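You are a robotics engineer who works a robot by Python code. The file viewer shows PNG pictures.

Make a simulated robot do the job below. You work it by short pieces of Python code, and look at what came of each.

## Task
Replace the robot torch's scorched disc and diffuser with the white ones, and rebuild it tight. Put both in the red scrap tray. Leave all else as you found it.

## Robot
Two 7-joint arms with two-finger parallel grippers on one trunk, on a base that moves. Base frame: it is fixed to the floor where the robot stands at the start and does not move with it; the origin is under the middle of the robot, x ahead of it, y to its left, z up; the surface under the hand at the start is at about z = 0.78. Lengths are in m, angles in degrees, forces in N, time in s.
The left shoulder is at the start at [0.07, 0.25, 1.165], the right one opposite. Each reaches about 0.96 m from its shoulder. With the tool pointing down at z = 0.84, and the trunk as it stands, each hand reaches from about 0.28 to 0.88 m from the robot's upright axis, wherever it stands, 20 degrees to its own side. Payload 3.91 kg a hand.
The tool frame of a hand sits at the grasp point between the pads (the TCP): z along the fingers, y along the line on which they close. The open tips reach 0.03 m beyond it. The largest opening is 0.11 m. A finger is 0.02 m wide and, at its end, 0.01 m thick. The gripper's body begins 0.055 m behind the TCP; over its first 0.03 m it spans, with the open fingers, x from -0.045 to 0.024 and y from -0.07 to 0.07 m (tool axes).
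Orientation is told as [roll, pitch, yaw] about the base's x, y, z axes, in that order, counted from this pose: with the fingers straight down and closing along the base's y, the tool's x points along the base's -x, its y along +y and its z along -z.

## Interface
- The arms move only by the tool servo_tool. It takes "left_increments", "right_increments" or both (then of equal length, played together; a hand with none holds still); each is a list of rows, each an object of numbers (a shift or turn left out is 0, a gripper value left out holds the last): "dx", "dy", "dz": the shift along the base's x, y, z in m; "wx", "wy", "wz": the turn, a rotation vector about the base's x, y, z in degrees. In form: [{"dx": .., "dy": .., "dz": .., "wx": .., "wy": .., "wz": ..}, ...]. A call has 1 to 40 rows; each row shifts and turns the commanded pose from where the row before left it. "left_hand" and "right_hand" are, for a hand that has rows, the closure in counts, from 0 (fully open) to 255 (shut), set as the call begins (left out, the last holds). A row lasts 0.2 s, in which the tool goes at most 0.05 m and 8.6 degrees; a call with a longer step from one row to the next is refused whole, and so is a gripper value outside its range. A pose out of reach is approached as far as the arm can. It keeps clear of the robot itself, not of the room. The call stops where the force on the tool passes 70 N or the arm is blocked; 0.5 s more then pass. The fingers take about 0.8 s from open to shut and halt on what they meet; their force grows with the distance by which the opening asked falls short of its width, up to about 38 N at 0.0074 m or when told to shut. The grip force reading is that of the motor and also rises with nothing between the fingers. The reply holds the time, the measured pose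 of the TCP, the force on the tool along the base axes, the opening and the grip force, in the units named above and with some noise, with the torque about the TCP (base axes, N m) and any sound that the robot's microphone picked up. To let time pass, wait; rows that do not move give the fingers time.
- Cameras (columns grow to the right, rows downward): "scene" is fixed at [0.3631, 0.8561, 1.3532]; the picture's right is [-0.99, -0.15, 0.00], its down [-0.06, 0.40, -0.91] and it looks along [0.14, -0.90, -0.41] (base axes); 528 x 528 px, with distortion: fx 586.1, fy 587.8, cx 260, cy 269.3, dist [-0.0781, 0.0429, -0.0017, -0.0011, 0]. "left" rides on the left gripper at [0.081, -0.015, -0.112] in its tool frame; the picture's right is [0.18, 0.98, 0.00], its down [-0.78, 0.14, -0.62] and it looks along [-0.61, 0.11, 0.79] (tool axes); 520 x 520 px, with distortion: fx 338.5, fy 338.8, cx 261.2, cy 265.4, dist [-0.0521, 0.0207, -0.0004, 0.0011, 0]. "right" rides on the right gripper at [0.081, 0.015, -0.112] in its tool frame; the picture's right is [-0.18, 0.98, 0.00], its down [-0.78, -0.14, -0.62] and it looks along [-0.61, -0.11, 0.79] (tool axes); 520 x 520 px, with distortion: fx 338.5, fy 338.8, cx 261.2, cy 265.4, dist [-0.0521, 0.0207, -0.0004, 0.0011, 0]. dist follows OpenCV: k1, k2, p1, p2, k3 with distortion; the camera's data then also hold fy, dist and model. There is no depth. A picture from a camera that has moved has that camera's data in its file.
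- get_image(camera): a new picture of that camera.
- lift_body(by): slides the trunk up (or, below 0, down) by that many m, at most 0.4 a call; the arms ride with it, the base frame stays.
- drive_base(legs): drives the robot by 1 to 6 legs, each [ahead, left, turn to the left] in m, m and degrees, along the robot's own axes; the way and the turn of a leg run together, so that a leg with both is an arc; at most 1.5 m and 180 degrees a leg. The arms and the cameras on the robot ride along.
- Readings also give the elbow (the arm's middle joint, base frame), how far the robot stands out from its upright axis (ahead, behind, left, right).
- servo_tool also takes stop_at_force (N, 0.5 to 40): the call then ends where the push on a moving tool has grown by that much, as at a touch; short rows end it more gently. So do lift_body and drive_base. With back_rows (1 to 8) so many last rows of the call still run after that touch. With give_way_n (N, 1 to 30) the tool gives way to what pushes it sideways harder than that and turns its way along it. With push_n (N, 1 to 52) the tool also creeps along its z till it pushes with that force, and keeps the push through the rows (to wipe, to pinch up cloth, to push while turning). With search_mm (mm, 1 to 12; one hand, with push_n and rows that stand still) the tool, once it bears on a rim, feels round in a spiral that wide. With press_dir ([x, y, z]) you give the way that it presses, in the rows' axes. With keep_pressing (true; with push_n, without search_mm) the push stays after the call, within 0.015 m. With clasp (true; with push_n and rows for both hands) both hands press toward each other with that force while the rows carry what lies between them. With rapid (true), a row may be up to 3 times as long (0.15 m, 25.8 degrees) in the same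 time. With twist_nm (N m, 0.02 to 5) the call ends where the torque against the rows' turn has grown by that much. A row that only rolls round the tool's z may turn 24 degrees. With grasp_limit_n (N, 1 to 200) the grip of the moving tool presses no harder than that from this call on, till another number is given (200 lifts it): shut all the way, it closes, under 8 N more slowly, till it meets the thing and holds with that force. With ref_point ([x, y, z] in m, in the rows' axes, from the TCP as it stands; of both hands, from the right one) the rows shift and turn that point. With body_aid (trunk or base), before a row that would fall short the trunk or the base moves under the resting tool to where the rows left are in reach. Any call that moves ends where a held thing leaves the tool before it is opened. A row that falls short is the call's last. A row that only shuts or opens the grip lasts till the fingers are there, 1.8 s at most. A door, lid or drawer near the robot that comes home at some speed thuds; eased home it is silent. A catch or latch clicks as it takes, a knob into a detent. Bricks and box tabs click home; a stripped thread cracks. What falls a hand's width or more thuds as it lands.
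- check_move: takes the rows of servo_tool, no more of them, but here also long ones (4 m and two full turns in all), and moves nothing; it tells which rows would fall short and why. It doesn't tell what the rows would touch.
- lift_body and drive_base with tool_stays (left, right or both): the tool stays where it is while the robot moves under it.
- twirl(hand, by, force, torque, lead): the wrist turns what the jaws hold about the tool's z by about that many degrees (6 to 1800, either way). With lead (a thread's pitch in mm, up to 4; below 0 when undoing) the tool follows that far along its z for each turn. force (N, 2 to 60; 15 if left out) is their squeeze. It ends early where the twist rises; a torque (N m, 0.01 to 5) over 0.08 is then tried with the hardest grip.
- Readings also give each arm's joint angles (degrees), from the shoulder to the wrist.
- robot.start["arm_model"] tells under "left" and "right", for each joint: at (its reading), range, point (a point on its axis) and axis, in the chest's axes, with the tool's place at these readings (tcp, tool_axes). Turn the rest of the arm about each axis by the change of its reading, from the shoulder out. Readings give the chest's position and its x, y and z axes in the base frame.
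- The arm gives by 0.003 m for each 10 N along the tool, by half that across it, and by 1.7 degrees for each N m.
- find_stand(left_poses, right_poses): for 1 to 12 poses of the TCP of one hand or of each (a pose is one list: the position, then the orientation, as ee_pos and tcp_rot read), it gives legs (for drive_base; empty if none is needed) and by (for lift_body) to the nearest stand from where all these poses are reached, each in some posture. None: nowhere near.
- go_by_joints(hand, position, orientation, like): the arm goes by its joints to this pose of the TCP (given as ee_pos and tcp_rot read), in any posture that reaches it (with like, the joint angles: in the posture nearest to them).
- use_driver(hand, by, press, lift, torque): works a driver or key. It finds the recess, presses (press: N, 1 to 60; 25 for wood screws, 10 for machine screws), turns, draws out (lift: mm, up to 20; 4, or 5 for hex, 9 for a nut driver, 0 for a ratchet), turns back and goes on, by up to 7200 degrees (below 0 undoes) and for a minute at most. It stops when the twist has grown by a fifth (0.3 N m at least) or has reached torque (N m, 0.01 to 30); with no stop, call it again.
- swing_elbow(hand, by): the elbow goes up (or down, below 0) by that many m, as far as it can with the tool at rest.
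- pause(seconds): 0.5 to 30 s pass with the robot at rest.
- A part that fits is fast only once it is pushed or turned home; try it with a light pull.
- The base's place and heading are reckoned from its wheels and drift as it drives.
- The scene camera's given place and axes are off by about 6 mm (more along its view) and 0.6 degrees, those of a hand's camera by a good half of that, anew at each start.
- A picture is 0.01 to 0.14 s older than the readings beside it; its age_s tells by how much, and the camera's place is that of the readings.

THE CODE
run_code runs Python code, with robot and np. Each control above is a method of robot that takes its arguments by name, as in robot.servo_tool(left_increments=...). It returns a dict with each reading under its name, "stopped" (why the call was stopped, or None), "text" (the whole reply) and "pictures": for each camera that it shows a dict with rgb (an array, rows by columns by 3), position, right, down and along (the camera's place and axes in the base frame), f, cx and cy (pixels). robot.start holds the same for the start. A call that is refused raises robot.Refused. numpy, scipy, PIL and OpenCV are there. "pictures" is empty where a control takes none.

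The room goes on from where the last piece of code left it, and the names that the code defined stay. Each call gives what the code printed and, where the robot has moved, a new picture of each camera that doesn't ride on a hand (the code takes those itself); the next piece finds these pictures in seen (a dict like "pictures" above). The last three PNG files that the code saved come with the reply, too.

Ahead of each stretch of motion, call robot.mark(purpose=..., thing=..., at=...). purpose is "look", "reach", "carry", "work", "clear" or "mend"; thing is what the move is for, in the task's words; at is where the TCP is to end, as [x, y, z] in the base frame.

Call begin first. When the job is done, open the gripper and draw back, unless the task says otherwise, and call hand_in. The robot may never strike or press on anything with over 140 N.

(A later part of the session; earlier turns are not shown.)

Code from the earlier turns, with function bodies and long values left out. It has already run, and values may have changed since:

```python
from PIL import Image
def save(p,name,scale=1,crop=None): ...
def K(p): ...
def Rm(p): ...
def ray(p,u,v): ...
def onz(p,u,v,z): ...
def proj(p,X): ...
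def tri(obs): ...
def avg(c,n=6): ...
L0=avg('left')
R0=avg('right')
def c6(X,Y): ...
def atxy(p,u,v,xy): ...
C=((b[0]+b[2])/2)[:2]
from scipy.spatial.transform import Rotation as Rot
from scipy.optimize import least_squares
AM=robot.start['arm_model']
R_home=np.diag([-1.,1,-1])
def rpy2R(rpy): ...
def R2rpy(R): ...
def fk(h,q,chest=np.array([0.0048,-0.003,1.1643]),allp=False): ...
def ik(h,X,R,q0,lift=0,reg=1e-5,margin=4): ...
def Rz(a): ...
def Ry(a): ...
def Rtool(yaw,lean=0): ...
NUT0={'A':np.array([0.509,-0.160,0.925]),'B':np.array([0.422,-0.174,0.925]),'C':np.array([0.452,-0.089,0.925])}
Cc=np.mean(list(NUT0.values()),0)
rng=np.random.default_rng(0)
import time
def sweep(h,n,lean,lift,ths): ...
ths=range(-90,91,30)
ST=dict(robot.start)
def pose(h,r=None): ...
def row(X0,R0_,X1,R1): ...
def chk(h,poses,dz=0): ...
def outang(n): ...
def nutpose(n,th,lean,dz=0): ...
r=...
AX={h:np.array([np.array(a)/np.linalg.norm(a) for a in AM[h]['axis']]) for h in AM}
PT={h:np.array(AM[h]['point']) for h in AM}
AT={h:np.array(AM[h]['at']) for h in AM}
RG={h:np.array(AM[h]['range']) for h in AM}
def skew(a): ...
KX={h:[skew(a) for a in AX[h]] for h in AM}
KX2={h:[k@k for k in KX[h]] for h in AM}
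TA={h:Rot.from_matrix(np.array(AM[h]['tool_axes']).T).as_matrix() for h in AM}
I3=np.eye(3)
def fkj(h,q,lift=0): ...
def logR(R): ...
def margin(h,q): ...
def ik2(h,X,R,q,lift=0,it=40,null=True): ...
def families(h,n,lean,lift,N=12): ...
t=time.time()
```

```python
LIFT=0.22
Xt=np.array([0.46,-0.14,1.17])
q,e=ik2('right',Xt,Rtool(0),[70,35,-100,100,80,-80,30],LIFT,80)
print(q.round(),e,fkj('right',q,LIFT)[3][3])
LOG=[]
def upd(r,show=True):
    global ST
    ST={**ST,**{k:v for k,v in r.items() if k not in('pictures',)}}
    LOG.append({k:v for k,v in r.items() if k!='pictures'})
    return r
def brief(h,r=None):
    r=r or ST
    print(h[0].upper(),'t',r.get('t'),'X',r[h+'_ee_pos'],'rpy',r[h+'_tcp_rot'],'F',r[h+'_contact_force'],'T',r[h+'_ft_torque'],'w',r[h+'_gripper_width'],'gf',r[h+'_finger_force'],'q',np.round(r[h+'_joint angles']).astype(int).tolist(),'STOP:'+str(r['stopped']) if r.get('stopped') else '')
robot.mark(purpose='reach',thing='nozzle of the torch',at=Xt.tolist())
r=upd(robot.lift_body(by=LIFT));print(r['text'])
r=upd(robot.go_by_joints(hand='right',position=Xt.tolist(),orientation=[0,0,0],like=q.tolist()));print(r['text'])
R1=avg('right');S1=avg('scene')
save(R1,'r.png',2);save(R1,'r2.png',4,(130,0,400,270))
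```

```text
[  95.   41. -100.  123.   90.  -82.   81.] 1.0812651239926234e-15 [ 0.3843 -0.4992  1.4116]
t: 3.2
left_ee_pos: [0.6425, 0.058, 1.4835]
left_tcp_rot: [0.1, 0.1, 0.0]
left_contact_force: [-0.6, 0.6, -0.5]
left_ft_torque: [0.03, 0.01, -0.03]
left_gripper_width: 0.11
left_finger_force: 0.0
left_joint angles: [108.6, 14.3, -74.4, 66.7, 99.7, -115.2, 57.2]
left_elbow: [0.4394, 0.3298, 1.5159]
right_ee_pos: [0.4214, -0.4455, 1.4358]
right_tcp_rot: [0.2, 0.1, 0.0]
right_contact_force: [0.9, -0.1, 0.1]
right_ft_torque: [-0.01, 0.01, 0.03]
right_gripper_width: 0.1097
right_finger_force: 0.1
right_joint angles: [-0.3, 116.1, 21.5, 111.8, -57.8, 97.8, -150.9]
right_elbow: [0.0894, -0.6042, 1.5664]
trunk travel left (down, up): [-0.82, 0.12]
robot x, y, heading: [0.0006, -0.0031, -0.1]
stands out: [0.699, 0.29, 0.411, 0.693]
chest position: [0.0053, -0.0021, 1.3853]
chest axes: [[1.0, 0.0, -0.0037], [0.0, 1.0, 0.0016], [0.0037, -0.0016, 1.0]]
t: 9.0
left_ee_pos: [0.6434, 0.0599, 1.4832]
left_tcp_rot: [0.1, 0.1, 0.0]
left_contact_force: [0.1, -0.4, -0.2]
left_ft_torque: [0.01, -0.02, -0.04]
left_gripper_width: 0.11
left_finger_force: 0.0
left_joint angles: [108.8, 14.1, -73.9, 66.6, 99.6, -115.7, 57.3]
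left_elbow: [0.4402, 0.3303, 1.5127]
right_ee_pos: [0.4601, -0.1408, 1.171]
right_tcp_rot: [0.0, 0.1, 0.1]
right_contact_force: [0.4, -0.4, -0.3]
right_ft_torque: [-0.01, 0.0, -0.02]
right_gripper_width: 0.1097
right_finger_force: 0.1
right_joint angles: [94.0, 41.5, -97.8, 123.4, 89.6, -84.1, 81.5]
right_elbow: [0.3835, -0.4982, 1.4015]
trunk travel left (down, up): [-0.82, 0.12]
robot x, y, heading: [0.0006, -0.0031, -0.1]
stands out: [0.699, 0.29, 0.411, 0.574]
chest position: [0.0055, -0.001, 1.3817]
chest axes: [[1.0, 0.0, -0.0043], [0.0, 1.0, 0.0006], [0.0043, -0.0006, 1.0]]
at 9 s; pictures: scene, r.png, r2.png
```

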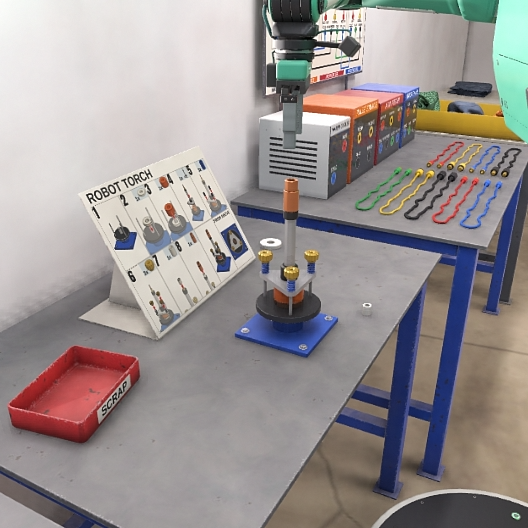

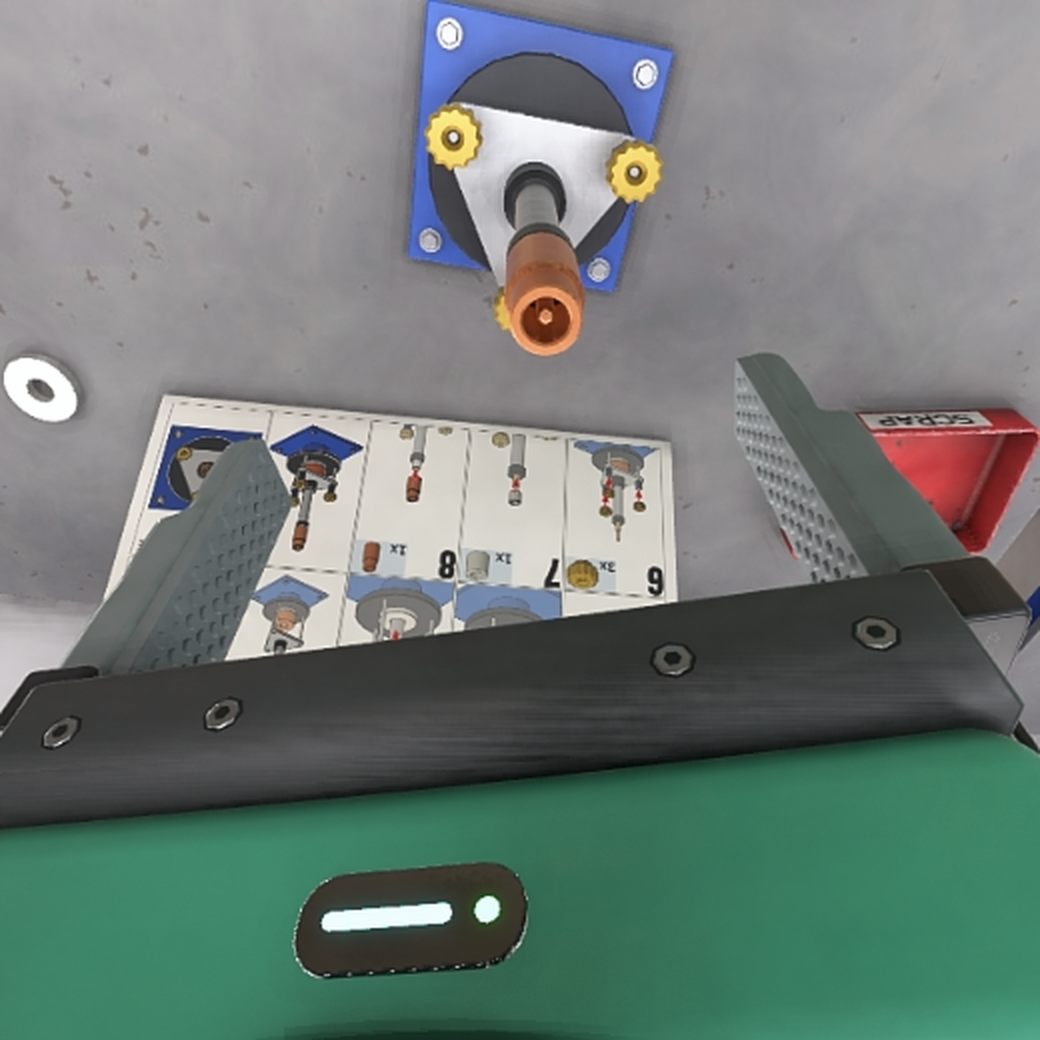

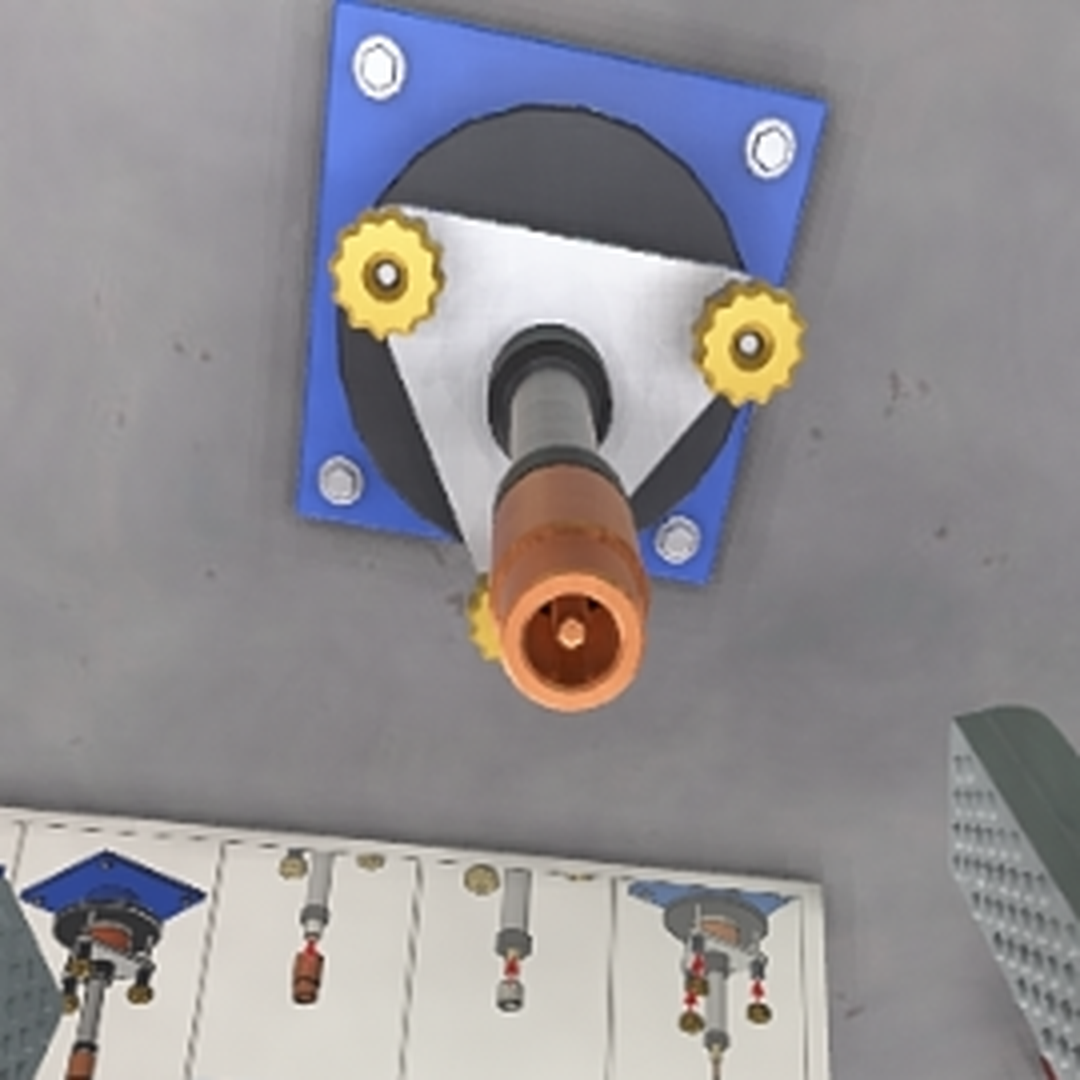

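```python
from PIL import ImageDraw
def zoom(p,name,crop,scale,pts=None,grid=10):
    im=Image.fromarray(p['rgb']).crop(crop);im=im.resize((im.width*scale,im.height*scale),Image.BICUBIC)
    d=ImageDraw.Draw(im)
    if grid:
        for u in range((crop[0]//grid+1)*grid,crop[2],grid):
            X=(u-crop[0]+.5)*scale;d.line([X,0,X,8],fill=(255,0,0));d.text((X+2,8),str(u),fill=(255,0,0))
        for v in range((crop[1]//grid+1)*grid,crop[3],grid):
            Y=(v-crop[1]+.5)*scale;d.line([0,Y,8,Y],fill=(255,0,0));d.text((10,Y-5),str(v),fill=(255,0,0))
    if pts is not None:
        for u,v in np.atleast_2d(pts):
            X=(u-crop[0]+.5)*scale;Y=(v-crop[1]+.5)*scale;d.ellipse([X-1.5,Y-1.5,X+1.5,Y+1.5],fill=(0,255,0))
    if name: im.save(name)
    return im
X,R=pose('right')
tp=[X+R@np.array(v) for v in [(.01,.055,.03),(-.01,.055,.03),(.01,.065,.03),(-.01,.065,.03),(.01,-.055,.03),(-.01,-.055,.03),(.024,.07,-.055),(-.045,.07,-.055),(.081,.015,-.112)]]
zoom(S1,'s.png',(240,0,380,160),7,proj(S1,tp))
zoom(R1,'r.png',(90,160,430,300),4,proj(R1,tp[:6]))
L1=avg('left');save(L1,'l.png',2)
```

```text
at 9 s; pictures: s.png, r.png, l.png
```

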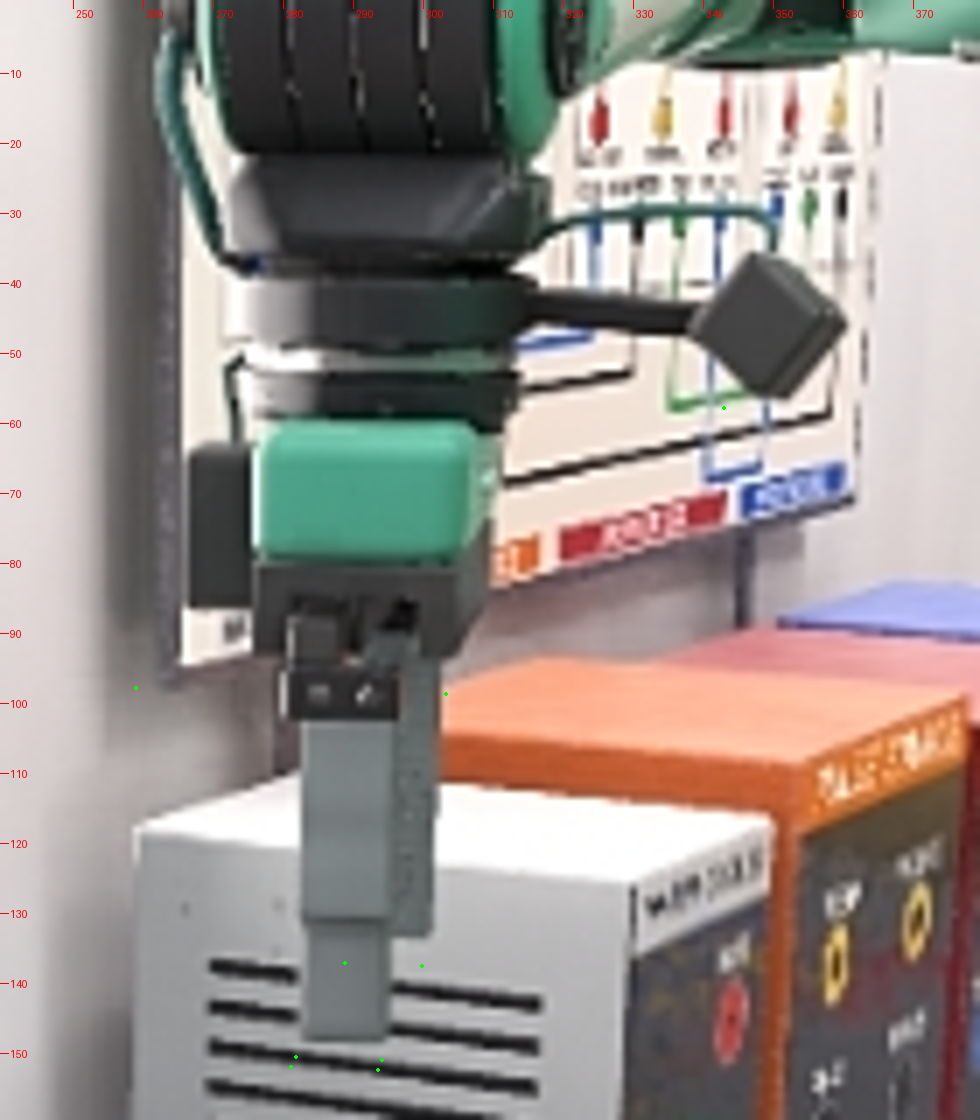

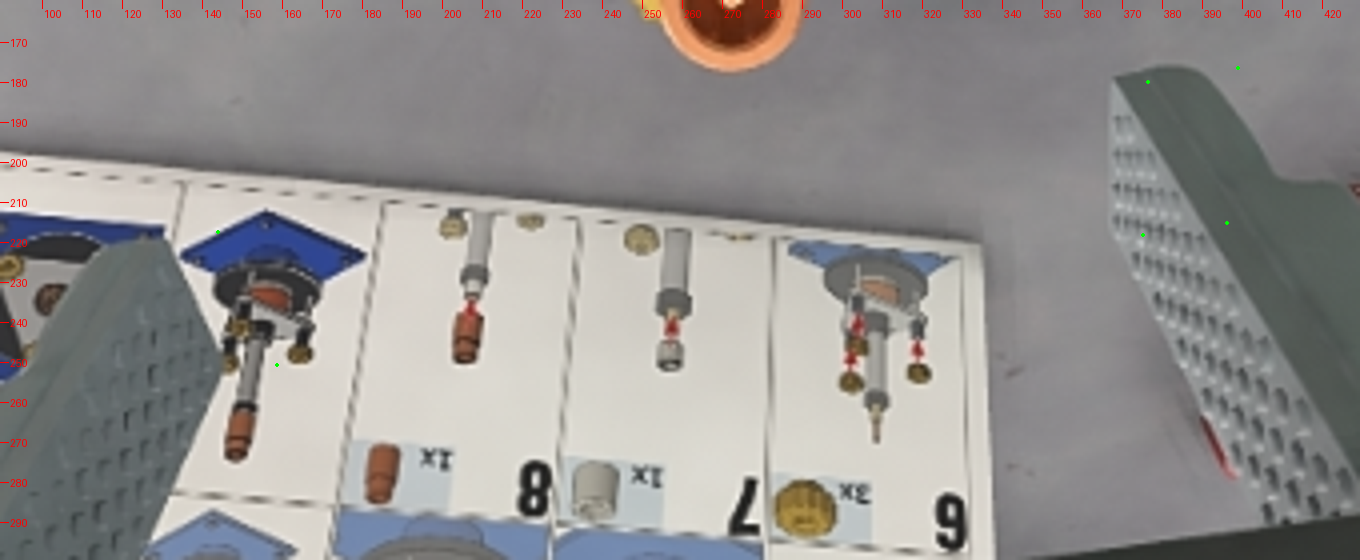

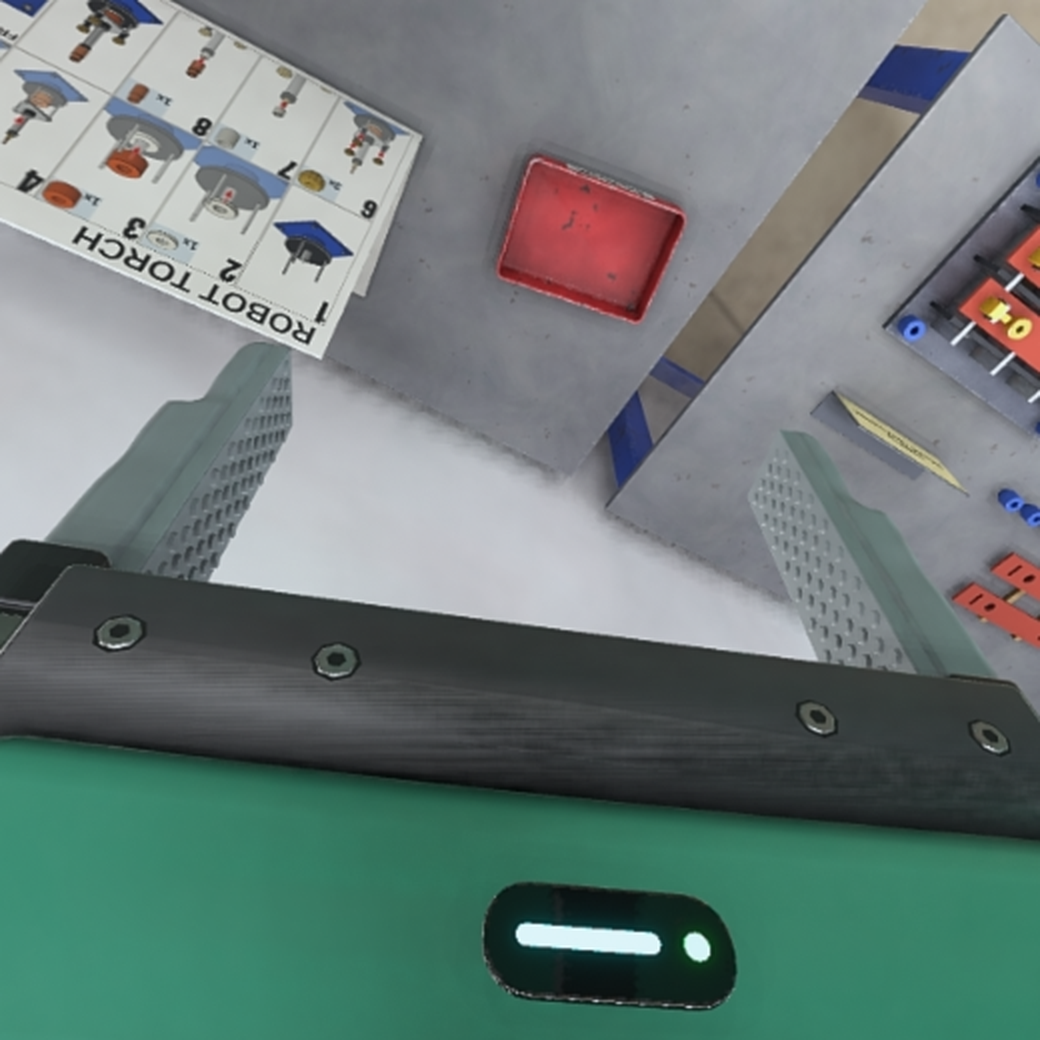

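```python
def tiles(items,name,half=14,scale=9,cols=5):
    ims=[]
    for p,u,v,lab in items:
        cu,cv_=int(round(u)),int(round(v))
        im=Image.fromarray(p['rgb']).crop((cu-half,cv_-half,cu+half+1,cv_+half+1)).resize(((2*half+1)*scale,)*2,Image.BICUBIC)
        d=ImageDraw.Draw(im);X=(u-cu+half+.5)*scale;Y=(v-cv_+half+.5)*scale
        d.line([X-5,Y,X+5,Y],fill=(255,0,0));d.line([X,Y-5,X,Y+5],fill=(255,0,0));d.text((2,2),f'{lab} {u:.1f},{v:.1f}',fill=(255,0,255))
        ims.append(im)
    w=ims[0].width+3;rows=(len(ims)+cols-1)//cols
    M=Image.new('RGB',(w*cols,w*rows))
    for i,im in enumerate(ims): M.paste(im,((i%cols)*w,(i//cols)*w))
    M.save(name)
def c4(X,Y): return (130+(X+.5)/4-.5,(Y+.5)/4-.5)
def c2(X,Y): return ((X+.5)/2-.5,(Y+.5)/2-.5)
OBS=[] # (picture key, landmark, u, v)
PIC={'S':(S1,'scene'),'R0':(R0,'right'),'R1':(R1,'right'),'L0':(L0,'left'),'L1':(L1,'left')}
o=[('R1','b1',*c4(379,68)),('R1','b2',*c4(771,149)),('R1','b3',*c4(677,541)),('R1','b4',*c4(340,482)),
('R1','sB',*c4(386,273)),('R1','sC',*c4(749,344)),('R1','noz',*c4(571,642)),('R1','disc',*c2(41,390)),
('R1','ch1',*c2(164,395)),('R1','ch2',*c2(671,442)),
('R0','b1',464.9,2.9),('R0','b4',423.3,101.0),('R0','disc',211,172.2),('R0','ch1',269.8,175),('R0','ch2',500,194.5),
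('S','b1',*c6(650,913)),('S','b2',*c6(498,1086)),('S','b3',*c6(151,988)),('S','noz',*c6(428,90)),('S','disc',*c6(304,463)),
('S','ch1',255.5,257.5),('S','ch2',158,339),('S','ch3',78.5,193.5),('L0','ch2',195,88),('L1','ch2',211.3,66.5),('L1','ch3',160.5,179)]
tiles([(PIC[k][0],u,v,k+n) for k,n,u,v in o],'a.png',cols=6,half=12,scale=8)
f=[('R1','f++',367.7,178.7),('R1','f-+',367.2,218),('R1','f+-',131,219),('R1','f--',146,249),
('R1','s1',*c2(877,632)),('R1','s2',*c2(673,659)),('R1','s3',*c2(222,713)),('R1','s4',*c2(61,731)),
('L1','f++',391,215),('L1','f-+',374.5,246),('L1','f+-',145,174),('L1','f--',146,213),
('L1','s1',*c2(989,737)),('L1','s2',*c2(817,718)),('L1','s3',*c2(336,661)),('L1','s4',*c2(119,632))]
tiles([(PIC[k if 'f' not in n else k[0]+'0'][0],u,v,k+n) for k,n,u,v in f],'b.png',cols=4,half=16,scale=8)
```

```text
at 9 s; pictures: a.png, b.png
```

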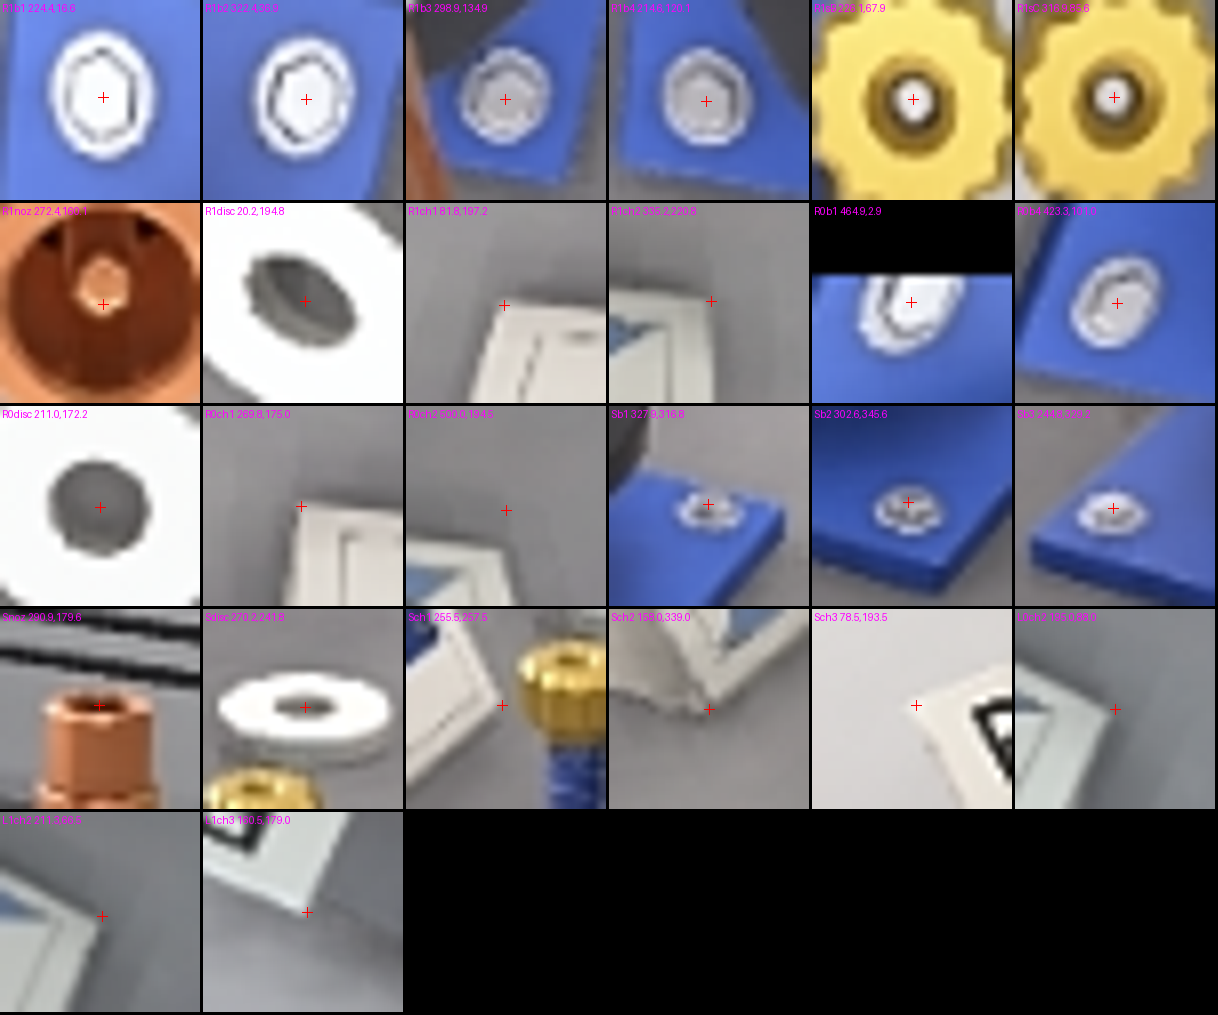

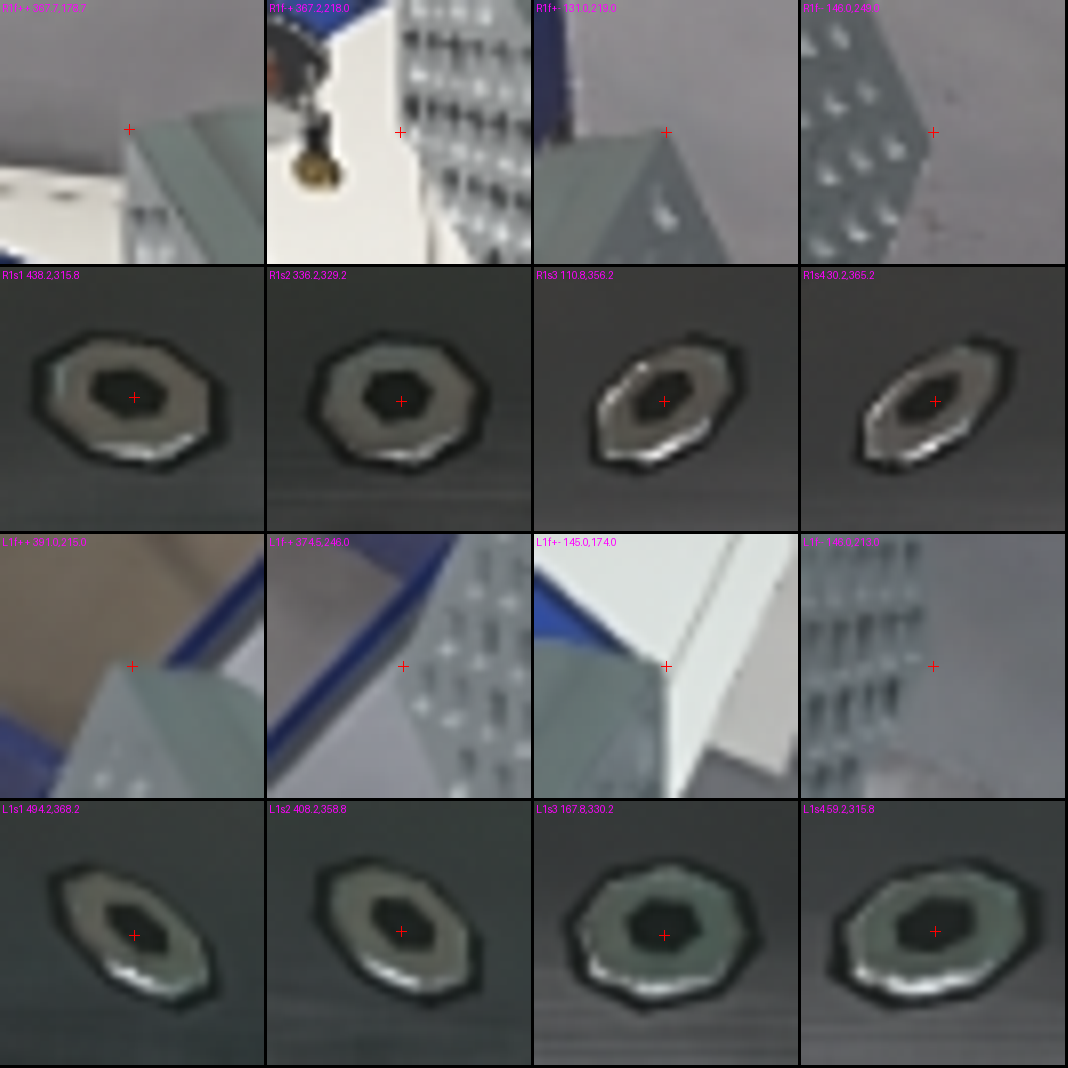

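```python
OBS=[('R1','b1',224.2,16.4),('R1','b2',322.3,36.8),('R1','b3',299.0,134.8),('R1','b4',214.6,119.9),
('R1','noz',272.4,159.6),('R1','disc',19.5,194.8),('R1','ch1',81.5,197.0),('R1','ch2',335.0,220.5),
('R0','b1',465.2,2.2),('R0','b4',423.2,100.9),('R0','disc',210.8,172.3),('R0','ch1',269.6,174.8),('R0','ch2',499.6,199.7),
('S','b1',328.1,316.6),('S','b2',302.7,345.5),('S','b3',244.7,328.9),('S','noz',290.9,179.6),('S','disc',270.1,241.8),
('S','ch1',254.9,256.7),('S','ch2',157.6,338.3),('S','ch3',78.4,193.3),('L0','ch2',194.5,88),('L1','ch2',211.0,66.4),('L1','ch3',160.3,179)]
FOB={'right':{'f++':(367.5,178.7),'f-+':(367.2,218),'f+-':(131,218.8),'f--':(146,249.6),'s1':(437.5,315.4),'s2':(335.8,328.6),'s3':(110.7,355.9),'s4':(29.6,364.9)},
'left':{'f++':(388.8,214.6),'f-+':(373.8,246.5),'f+-':(145,173.8),'f--':(145.6,213),'s1':(494.6,367.6),'s2':(408.3,357.9),'s3':(167.6,329.3),'s4':(59.2,314.9)}}
# nominal mounts in tool frame
def mount(p,h,r):
    X,R=pose(h,r); return R.T@(p['position']-X),Rm(p)@R
MNT={'right':mount(R0,'right',robot.start),'left':mount(L0,'left',robot.start)}
print(MNT)
a=np.array([-0.6045,-0.1100,0.7890]);a/=np.linalg.norm(a);rr=np.array([a[1],-a[0],0]);rr/=np.linalg.norm(rr)
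M=np.array([rr,np.cross(a,rr),a]);F=np.diag([1,-1,1.])
MN={'right':(np.array([0.0815,0.015,-0.112]),M),'left':(np.array([0.0815,-0.015,-0.112]),np.diag([-1,1,1.])@M@F)}
print(MN)
def cor(p,d):
    q=dict(p);R=Rm(p);q['position']=np.array(p['position'])+R.T@d[:3];R2=Rot.from_rotvec(d[3:]).as_matrix()@R
    q['right'],q['down'],q['along']=R2;return q
def toolcam(h):
    q=dict(R0);q['position']=MN[h][0];q['right'],q['down'],q['along']=MN[h][1];return q
FPOSE=[(pose('right'),[((.01,.063,.03),(294.7,147.8)),((-.01,.063,.03),(282.6,147.6)),((.01,-.055,.03),(301.2,133.2))])]
def BA(verbose=True,extra=None):
    names=sorted({o[1] for o in OBS});X0=[]
    for n in names:
        ob=[(PIC[k][0],u,v) for k,m,u,v in OBS if m==n]
        X0.append(tri(ob)[0] if len(ob)>1 else onz(*ob[0],0.79))
    x0=np.r_[np.zeros(18),[.01,.055,.03,.024,-.062,.05,.025],np.ravel(X0)]
    def f(x):
        D={'scene':x[:6],'right':x[6:12],'left':x[12:18]};g=x[18:25];Lm=dict(zip(names,x[25:].reshape(-1,3)));res=[]
        cp={k:cor(p,D[c]) for k,(p,c) in PIC.items()}
        for k,n,u,v in OBS: res+=list((proj(cp[k],Lm[n])[0]-(u,v))/0.5)
        G={'f++':(g[0],g[1],g[2]),'f-+':(-g[0],g[1],g[2]),'f+-':(g[0],-g[1],g[2]),'f--':(-g[0],-g[1],g[2]),'s1':(g[3],g[5],g[4]),'s2':(g[3],g[6],g[4]),'s3':(g[3],-g[6],g[4]),'s4':(g[3],-g[5],g[4])}
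        for h in FOB:
            tc=cor(toolcam(h),D[h])
            for n,uv in FOB[h].items(): res+=list((proj(tc,G[n])[0]-uv)/0.6)
        for (X,R),pl in FPOSE:
            for v,uv in pl: res+=list((proj(cp['S'],X+R@np.array([v[0],v[1],g[2]]))[0]-uv)/0.6)
        res+=list(D['scene'][:3]/.006)+list(D['scene'][3:]/.008)
        for h in FOB: res+=list(D[h][:3]/.003)+list(D[h][3:]/.005)
        res+=[(g[0]-.01)/.0005,(g[1]-.055)/.0005,(g[2]-.03)/.001,(g[3]-.024)/.003]
        b=[Lm['b%d'%i] for i in (1,2,3,4)]
        res+=list((b[0]+b[2]-b[1]-b[3])/.0003)+[(b[0][2]-b[1][2])/.0003,(b[0][2]-b[3][2])/.0003,(np.linalg.norm(b[0]-b[1])-np.linalg.norm(b[0]-b[3]))/.0003,(np.linalg.norm(b[0]-b[2])-np.linalg.norm(b[1]-b[3]))/.0003]
        res+=list((np.mean(b,0)-Lm['noz'])[:2]/.0007)+[(Lm['ch1'][2]-Lm['ch2'][2])/.0005]
        if extra: res+=extra(Lm)
        return np.array(res)
    s=least_squares(f,x0,x_scale=0.001,loss='soft_l1');x=s.x
    sd=np.sqrt(np.diag(np.linalg.inv(s.jac.T@s.jac)))
    D={'scene':x[:6],'right':x[6:12],'left':x[12:18]};Lm=dict(zip(names,x[25:].reshape(-1,3)))
    if verbose:
        print('rms',np.sqrt(np.mean(s.fun**2)));print(D,x[18:25])
        for i,n in enumerate(names): print(n,Lm[n],sd[25+3*i:28+3*i])
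        print([(OBS[i][:2],(s.fun[2*i:2*i+2]*.5).round(1).tolist()) for i in range(len(OBS)) if np.abs(s.fun[2*i:2*i+2]).max()>1.6])
        print((s.fun[2*len(OBS):2*len(OBS)+38]*.6).round(1))
    return D,Lm
D,LM=BA()
```

```text
{'right': (array([ 0.0829,  0.0157, -0.1119]), array([[-0.1781,  0.984 ,  0.0028],
       [-0.7762, -0.1387, -0.615 ],
       [-0.6047, -0.1117,  0.7885]])), 'left': (array([ 0.0822, -0.0123, -0.1119]), array([[ 0.1794,  0.9838,  0.0021],
       [-0.7746,  0.1426, -0.6161],
       [-0.6064,  0.1089,  0.7876]]))}
{'right': (array([ 0.0815,  0.015 , -0.112 ]), array([[-0.179 ,  0.9838,  0.    ],
       [-0.7762, -0.1413, -0.6144],
       [-0.6045, -0.11  ,  0.789 ]])), 'left': (array([ 0.0815, -0.015 , -0.112 ]), array([[ 0.179 ,  0.9838,  0.    ],
       [-0.7762,  0.1413, -0.6144],
       [-0.6045,  0.11  ,  0.789 ]]))}
rms 0.7768422347915823
{'scene': array([-0.0043, -0.0005,  0.001 ,  0.007 , -0.0024,  0.0008]), 'right': array([ 0.0046,  0.0007,  0.0007,  0.0037, -0.0064, -0.0055]), 'left': array([-0.0017,  0.0009,  0.0052,  0.0105,  0.0069,  0.0019])} [ 0.0097  0.0561  0.0298  0.0236 -0.0645  0.0463  0.0254]
b1 [ 0.3834 -0.1625  0.7919] [0.001  0.0006 0.0016]
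b2 [ 0.4246 -0.0494  0.7919] [0.001  0.0006 0.0016]
b3 [ 0.5377 -0.0905  0.792 ] [0.001  0.0006 0.0016]
b4 [ 0.4965 -0.2037  0.7919] [0.001  0.0006 0.0016]
ch1 [ 0.5738 -0.4484  0.7852] [0.0014 0.0011 0.0019]
ch2 [ 0.6929 -0.0441  0.7851] [0.0013 0.0008 0.0018]
ch3 [ 0.8365 -0.0867  1.0454] [0.0016 0.0014 0.0019]
disc [ 0.5494 -0.5443  0.789 ] [0.0016 0.0013 0.0023]
noz [ 0.4603 -0.1265  1.0748] [0.0006 0.0004 0.0014]
[(('R0', 'ch1'), [-0.1, 0.8]), (('L1', 'ch2'), [-0.2, 1.2])]
[-0.   0.  -0.  -1.9  0.1  0.3  0.4  1.7  0.1 -0.5 -0.2 -0.2 -0.2  0.2
  0.2  0.5  0.4 -0.2 -0.2  1.2 -0.1 -0.   0.6 -0.6  0.  -0.2 -0.1 -0.
 -0.1 -0.  -0.   0.3  0.3  0.1  0.  -0.1 -0.1  0.1]
at 9 s; pictures: none, as the robot has not moved
```

```python
rs=[robot.get_image(camera='right') for i in range(12)]
print(rs[0].keys())
print(np.array([r['right_ee_pos']+r['right_tcp_rot']+list(r['pictures']['right']['position'])+r['right_contact_force']+r['right_ft_torque']+[r['t']] for r in rs]))
rs=[robot.get_image(camera='left') for i in range(4)]
print(np.array([r['left_ee_pos']+r['left_tcp_rot']+list(r['pictures']['left']['position']) for r in rs]))
Sc=cor(S1,D['scene']);R1c=cor(R1,D['right'])
C=np.mean([LM['b%d'%i] for i in (1,2,3,4)],0)[:2]
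for n,q in dict(noztop=(428,90),nozstep=(427,150),nozbot=(425,272),collarbot=(423,315),hubtop=(416,605),hubbot=(415,675),flange=(412,835)).items():
    print(n,atxy(Sc,*c6(*q),C))
print('B',tri([(Sc,*c6(550,520)),(R1c,*c4(387,274))]),'C',tri([(Sc,*c6(430,622)),(R1c,*c4(750,343))]))
def wid(p,a,b,z): return np.linalg.norm(onz(p,*a,z)-onz(p,*b,z))
print('nut',wid(R1c,c4(332,274),c4(443,274),.93),'noz',wid(R1c,c4(500,642),c4(643,642),1.075),wid(R1c,c4(520,642),c4(621,642),1.075),wid(R1c,c4(490,590),c4(651,590),1.058))
print('stud',wid(R1c,c4(377,274),c4(396,274),.93),'nuthole',wid(R1c,c4(364,274),c4(408,274),.93))
print('diff',onz(Sc,*c6(882,840),0.798),onz(Sc,*c6(880,895),0.78))
```

```text
dict_keys(['stopped', 'text', 'taken', 'pictures'])
Traceback (most recent call last):
  File "code11", line 4, in <module>
    print(np.array([r['right_ee_pos']+r['right_tcp_rot']+list(r['pictures']['right']['position'])+r['right_contact_force']+r['right_ft_torque']+[r['t']] for r in rs]))
                    ~^^^^^^^^^^^^^^^^
KeyError: 'right_ee_pos'
at 9 s; pictures: none, as the robot has not moved
```

```python
print(rs[0]['text'],rs[0]['taken'])
print(np.array([list(r['pictures']['right']['position'])+list(r['pictures']['right']['along']) for r in rs]))
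Sc=cor(S1,D['scene']);R1c=cor(R1,D['right'])
C=np.mean([LM['b%d'%i] for i in (1,2,3,4)],0)[:2]
for n,q in dict(noztop=(428,90),nozstep=(427,150),nozbot=(425,272),collarbot=(423,315),hubtop=(416,605),hubbot=(415,675),flange=(412,835)).items():
    print(n,atxy(Sc,*c6(*q),C))
print('B',tri([(Sc,*c6(550,520)),(R1c,*c4(387,274))]),'C',tri([(Sc,*c6(430,622)),(R1c,*c4(750,343))]))
def wid(p,a,b,z): return np.linalg.norm(onz(p,*a,z)-onz(p,*b,z))
print('nut',wid(R1c,c4(332,274),c4(443,274),.93),'noz',wid(R1c,c4(500,642),c4(643,642),1.075),wid(R1c,c4(520,642),c4(621,642),1.075),wid(R1c,c4(490,590),c4(651,590),1.058))
print('stud',wid(R1c,c4(377,274),c4(396,274),.93),'nuthole',wid(R1c,c4(364,274),c4(408,274),.93))
print('diff',onz(Sc,*c6(882,840),0.798),onz(Sc,*c6(880,895),0.78))
print(L0['position'],L1['position'],R0['position'],R1['position'])
```

```text
taken 
[[ 0.3798 -0.1259  1.2835  0.604  -0.1063 -0.7899]
 [ 0.3798 -0.1259  1.2835  0.604  -0.1063 -0.7899]
 [ 0.3798 -0.1259  1.2835  0.604  -0.1063 -0.7899]
 [ 0.3798 -0.1259  1.2835  0.604  -0.1063 -0.7899]
 [ 0.3798 -0.1259  1.2835  0.604  -0.1063 -0.7899]
 [ 0.3798 -0.1259  1.2835  0.604  -0.1063 -0.7899]
 [ 0.3798 -0.1259  1.2835  0.604  -0.1063 -0.7899]
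 [ 0.3798 -0.1259  1.2835  0.604  -0.1063 -0.7899]
 [ 0.3798 -0.1259  1.2835  0.604  -0.1063 -0.7899]
 [ 0.3798 -0.1259  1.2835  0.604  -0.1063 -0.7899]
 [ 0.3798 -0.1259  1.2835  0.604  -0.1063 -0.7899]
 [ 0.3798 -0.1259  1.2835  0.604  -0.1063 -0.7899]]
noztop [ 0.46   -0.1266  1.0749]
nozstep [ 0.4599 -0.1266  1.057 ]
nozbot [ 0.4596 -0.1266  1.0199]
collarbot [ 0.4599 -0.1266  1.0065]
hubtop [ 0.46   -0.1266  0.9128]
hubbot [ 0.4597 -0.1266  0.8891]
flange [ 0.4594 -0.1267  0.8333]
B (array([ 0.4217, -0.1583,  0.9303]), [0.0001, 0.0001]) C (array([ 0.451 , -0.0772,  0.9298]), [0.0, 0.0])
nut 0.025542280169919346 noz 0.022578153522210015 0.01594570707974481 0.026868637798573125
stud 0.00437194104869156 nuthole 0.010124584623411573
diff [ 0.308  -0.2132  0.798 ] [ 0.3074 -0.2076  0.78  ]
[0.5612 0.0457 1.3767] [0.5603 0.0451 1.5971] [ 0.3398 -0.4298  1.3296] [ 0.3798 -0.1259  1.2835]
at 9 s; pictures: none, as the robot has not moved
```

```python
from scipy.spatial.transform import Slerp
from scipy.ndimage import gaussian_filter1d
def campose(p,h):
    R=Rm(p).T@MN[h][1]; return np.array(p['position'])-R@MN[h][0],R
def exact(h): return campose(robot.get_image(camera=h)['pictures'][h],h)
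def cnt(w): return int(np.clip(round(255*(1-w/0.11)),0,255))
def plan(start,wps,v=0.04,w=8.0,blend=0.6,ease=2.0):
    """wps: (X,R) or (X,R,v). returns poses, one per row, along a rounded path with eased ends"""
    Xs=[start[0]];Rs=[start[1]];T=[0.]
    for wp in wps:
        vv=wp[2] if len(wp)>2 else v
        d=np.linalg.norm(wp[0]-Xs[-1]);a=np.degrees(np.linalg.norm(Rot.from_matrix(wp[1]@Rs[-1].T).as_rotvec()))
        T.append(T[-1]+max(d/vv,a/w,1e-3));Xs.append(np.array(wp[0],float));Rs.append(wp[1])
    T=np.array(T);Xs=np.array(Xs);sl=Slerp(T,Rot.from_matrix(Rs))
    e=min(ease,T[-1]);n=int(np.ceil(T[-1]+e));k=(T[-1]+e)/n
    t=np.arange(1,n+1)*k;Tt=T[-1]+e
    s=np.where(t<e,t*t/(2*e),np.where(t>Tt-e,T[-1]-(Tt-t)**2/(2*e),t-e/2));s=np.clip(s,0,T[-1])
    out=[]
    for si in s:
        b=min(blend,si,T[-1]-si);ss=np.clip(si+np.linspace(-b,b,7),0,T[-1])
        out.append((np.array([np.interp(ss,T,Xs[:,i]).mean() for i in range(3)]),sl(ss).mean().as_matrix()))
    return out
def torows(start,poses):
    rows=[];X,R=start
    for X1,R1_ in poses: rows.append(row(X,R,X1,R1_));X,R=X1,R1_
    return rows
def servo(h,rows,width=None,quiet=False,**kw):
    for i in range(0,len(rows),40):
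        a={h+'_increments':rows[i:i+40],**kw}
        if width is not None and i==0: a[h+'_hand']=cnt(width)
        r=upd(robot.servo_tool(**a))
        if r['stopped']: break
    if not quiet: brief(h)
    ex=[l for l in r['text'].split('\n') if not any(l.startswith(k) for k in ('t:','left_','right_','trunk','robot x','stands','chest'))]
    if ex: print('  >>',ex)
    return r
def move(h,wps,width=None,v=0.04,w=8.0,blend=0.6,still=0,start=None,dry=False,**kw):
    st=start or exact(h);rows=torows(st,plan(st,wps,v,w,blend))
    c=robot.check_move(**{h+'_increments':rows[:40]})
    if dry or 'fall short' in c['text'].split(':')[0] and 'would fall short' in c['text']:
        print('CHECK',len(rows),c['text'])
        if dry: return
        raise RuntimeError('falls short')
    r=servo(h,rows+[{'dx':0}]*still,width,**kw)
    X,R=exact(h);print('   exact',X,R2rpy(R).round(2),'err mm',((X-wps[-1][0])*1000).round(1),'rot',Rot.from_matrix(R@wps[-1][1].T).as_rotvec(degrees=True).round(2))
    return r
C=np.array([0.4601,-0.1264])
print(exact('right')[0],R2rpy(exact('right')[1]))
def P3(xy,z): return np.array([xy[0],xy[1],z])
move('right',[(P3(C,1.125),Rtool(0)),(P3(C,1.058),Rtool(0),0.025)],dry=True)
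robot.mark(purpose='reach',thing='nozzle of the torch',at=P3(C,1.058).tolist())
move('right',[(P3(C,1.125),Rtool(0),0.025),(P3(C,1.058),Rtool(0),0.02)],width=0.045)
R2=avg('right');S2=avg('scene')
R2c=cor(R2,D['right'])
def circ(c,r,z,n=24): return [(c[0]+r*np.cos(a),c[1]+r*np.sin(a),z) for a in np.linspace(0,2*np.pi,n,endpoint=False)]
zoom(R2,'r.png',(130,0,400,360),3,proj(R2c,circ(C,.011,1.075)+circ(C,.013,1.057)+circ(C,.013,1.02)),20)
zoom(S2,'s.png',(240,100,380,260),6)
```

```text
[ 0.4612 -0.1404  1.1714] [-0.0026  0.0842  0.3528]
CHECK 6 every row is in reach
R t 10.9 X [0.4594, -0.1266, 1.0563] rpy [0.0, -0.2, -0.3] F [-0.3, -0.2, 0.2] T [-0.03, -0.05, 0.0] w 0.0447 gf 0.1 q [83, 38, -105, 119, 76, -76, 84] 
  >> ["right joints allow a turn about the tool's z of: [90.0, -260.0]"]
   exact [ 0.4588 -0.1266  1.0569] [ 0.05 -0.31 -0.23] err mm [-1.3 -0.2 -1.1] rot [ 0.05 -0.31 -0.23]
at 11 s; pictures: scene, r.png, s.png
```

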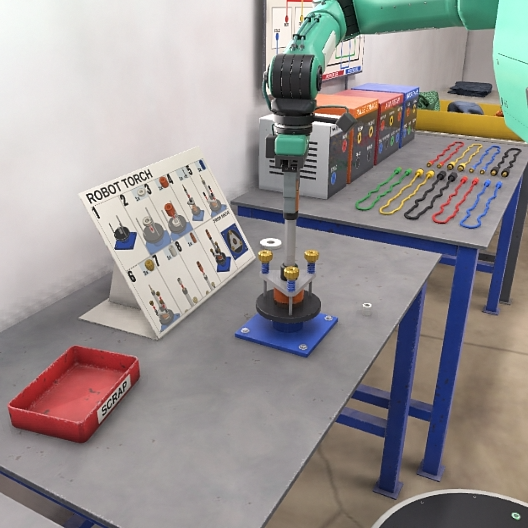

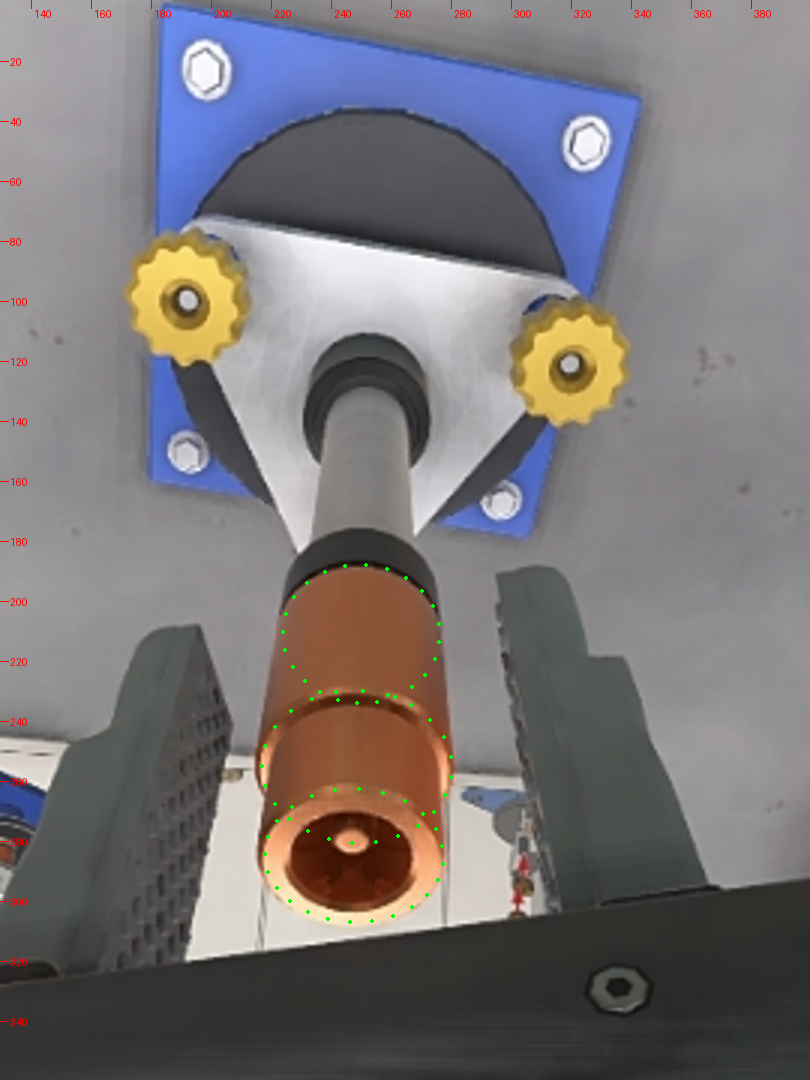

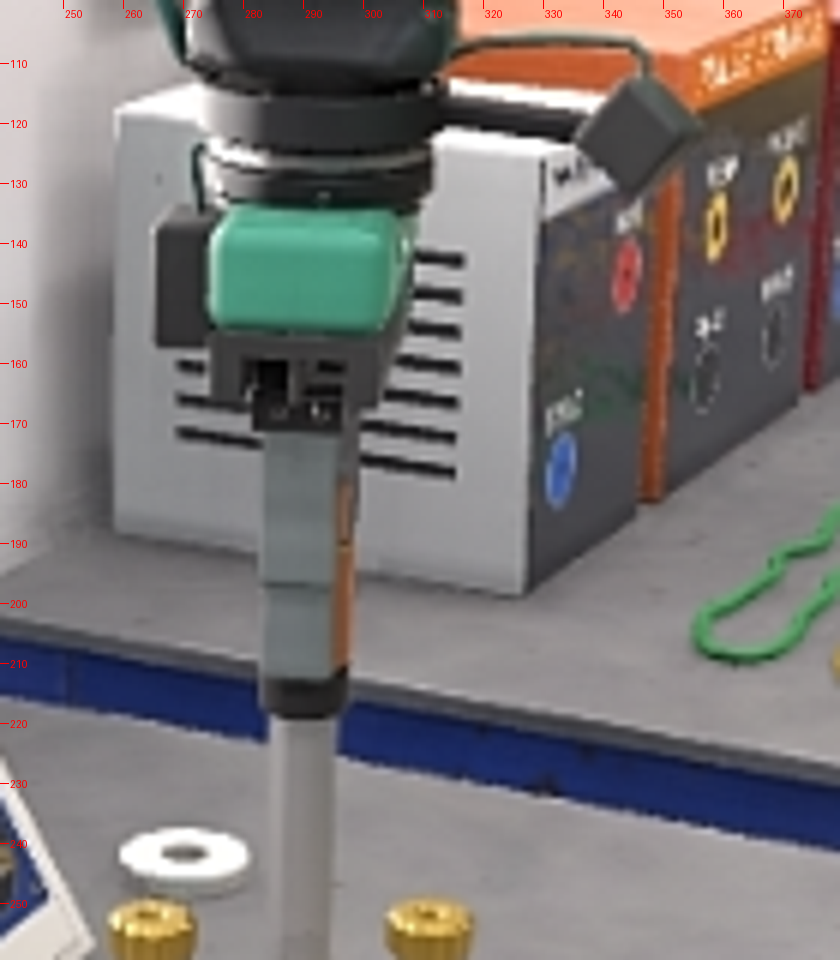

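```python
CMD={'right':(np.array([0.4589,-0.1268,1.0566]),Rz(-0.3)@Ry(-0.1)@R_home),'left':exact('left')}
CMD['right']=exact('right')
def apply_rows(st,rows):
    X,R=st
    for r in rows:
        X=X+np.array([r.get(k,0) for k in('dx','dy','dz')]);R=Rot.from_rotvec([r.get(k,0) for k in('wx','wy','wz')],degrees=True).as_matrix()@R
    return X,R
Z={'dx':0}
def servo(h,rows,width=None,quiet=False,**kw):
    for i in range(0,len(rows),40):
        a={h+'_increments':rows[i:i+40],**kw}
        if width is not None and i==0: a[h+'_hand']=cnt(width)
        r=upd(robot.servo_tool(**a))
        CMD[h]=apply_rows(CMD[h],rows[i:i+40])
        if r['stopped'] or any(k in kw for k in('push_n','give_way_n')): CMD[h]=exact(h)
        if r['stopped']: break
    if not quiet: brief(h)
    ex=[l for l in r['text'].split('\n') if not any(l.startswith(k) for k in ('t:','left_','right_','trunk','robot x','stands','chest','right joints allow','left joints allow'))]
    if ex: print('  >>',ex)
    return r
def dev(h):
    X,R=exact(h);print('   exact',X,R2rpy(R).round(2),'vs cmd mm',((X-CMD[h][0])*1000).round(1),'rot',Rot.from_matrix(R@CMD[h][1].T).as_rotvec(degrees=True).round(2))
def move(h,wps,width=None,v=0.04,w=8.0,blend=0.6,still=0,dry=False,quiet=False,check=True,**kw):
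    st=CMD[h];rows=torows(st,plan(st,wps,v,w,blend))
    if check:
        c=robot.check_move(**{h+'_increments':rows[:40]})
        if dry or 'every row is in reach' not in c['text']:
            print('CHECK',len(rows),c['text'])
            if dry: return
            raise RuntimeError('falls short')
    r=servo(h,rows+[Z]*still,width,quiet,**kw)
    if not quiet: dev(h)
    return r
robot.mark(purpose='work',thing='nozzle of the torch',at=P3(C,1.06).tolist())
servo('right',[row(*CMD['right'],P3(C,1.057),Rtool(0))]+[Z]*5,width=0,grasp_limit_n=200);dev('right')
servo('right',[{'dz':.001}]*3+[Z]*3);dev('right')
```

```text
R t 12.2 X [0.4599, -0.1264, 1.0566] rpy [0.2, 0.4, -0.4] F [-1.0, -0.9, 0.4] T [0.01, 0.11, -0.06] w 0.0253 gf 38.0 q [83, 38, -105, 119, 76, -76, 84] 
   exact [ 0.4593 -0.1282  1.0557] [ 0.03  0.24 -0.41] vs cmd mm [-0.8 -1.8 -1.3] rot [ 0.04  0.24 -0.41]
R t 13.5 X [0.4599, -0.1265, 1.0566] rpy [0.2, 0.4, -0.4] F [-3.6, -0.9, -8.0] T [-0.01, 0.08, -0.04] w 0.0253 gf 37.7 q [83, 38, -105, 119, 76, -76, 84] 
   exact [ 0.4593 -0.1282  1.0558] [ 0.04  0.28 -0.42] vs cmd mm [-0.8 -1.8 -4.2] rot [ 0.04  0.28 -0.42]
at 14 s; pictures: scene
```

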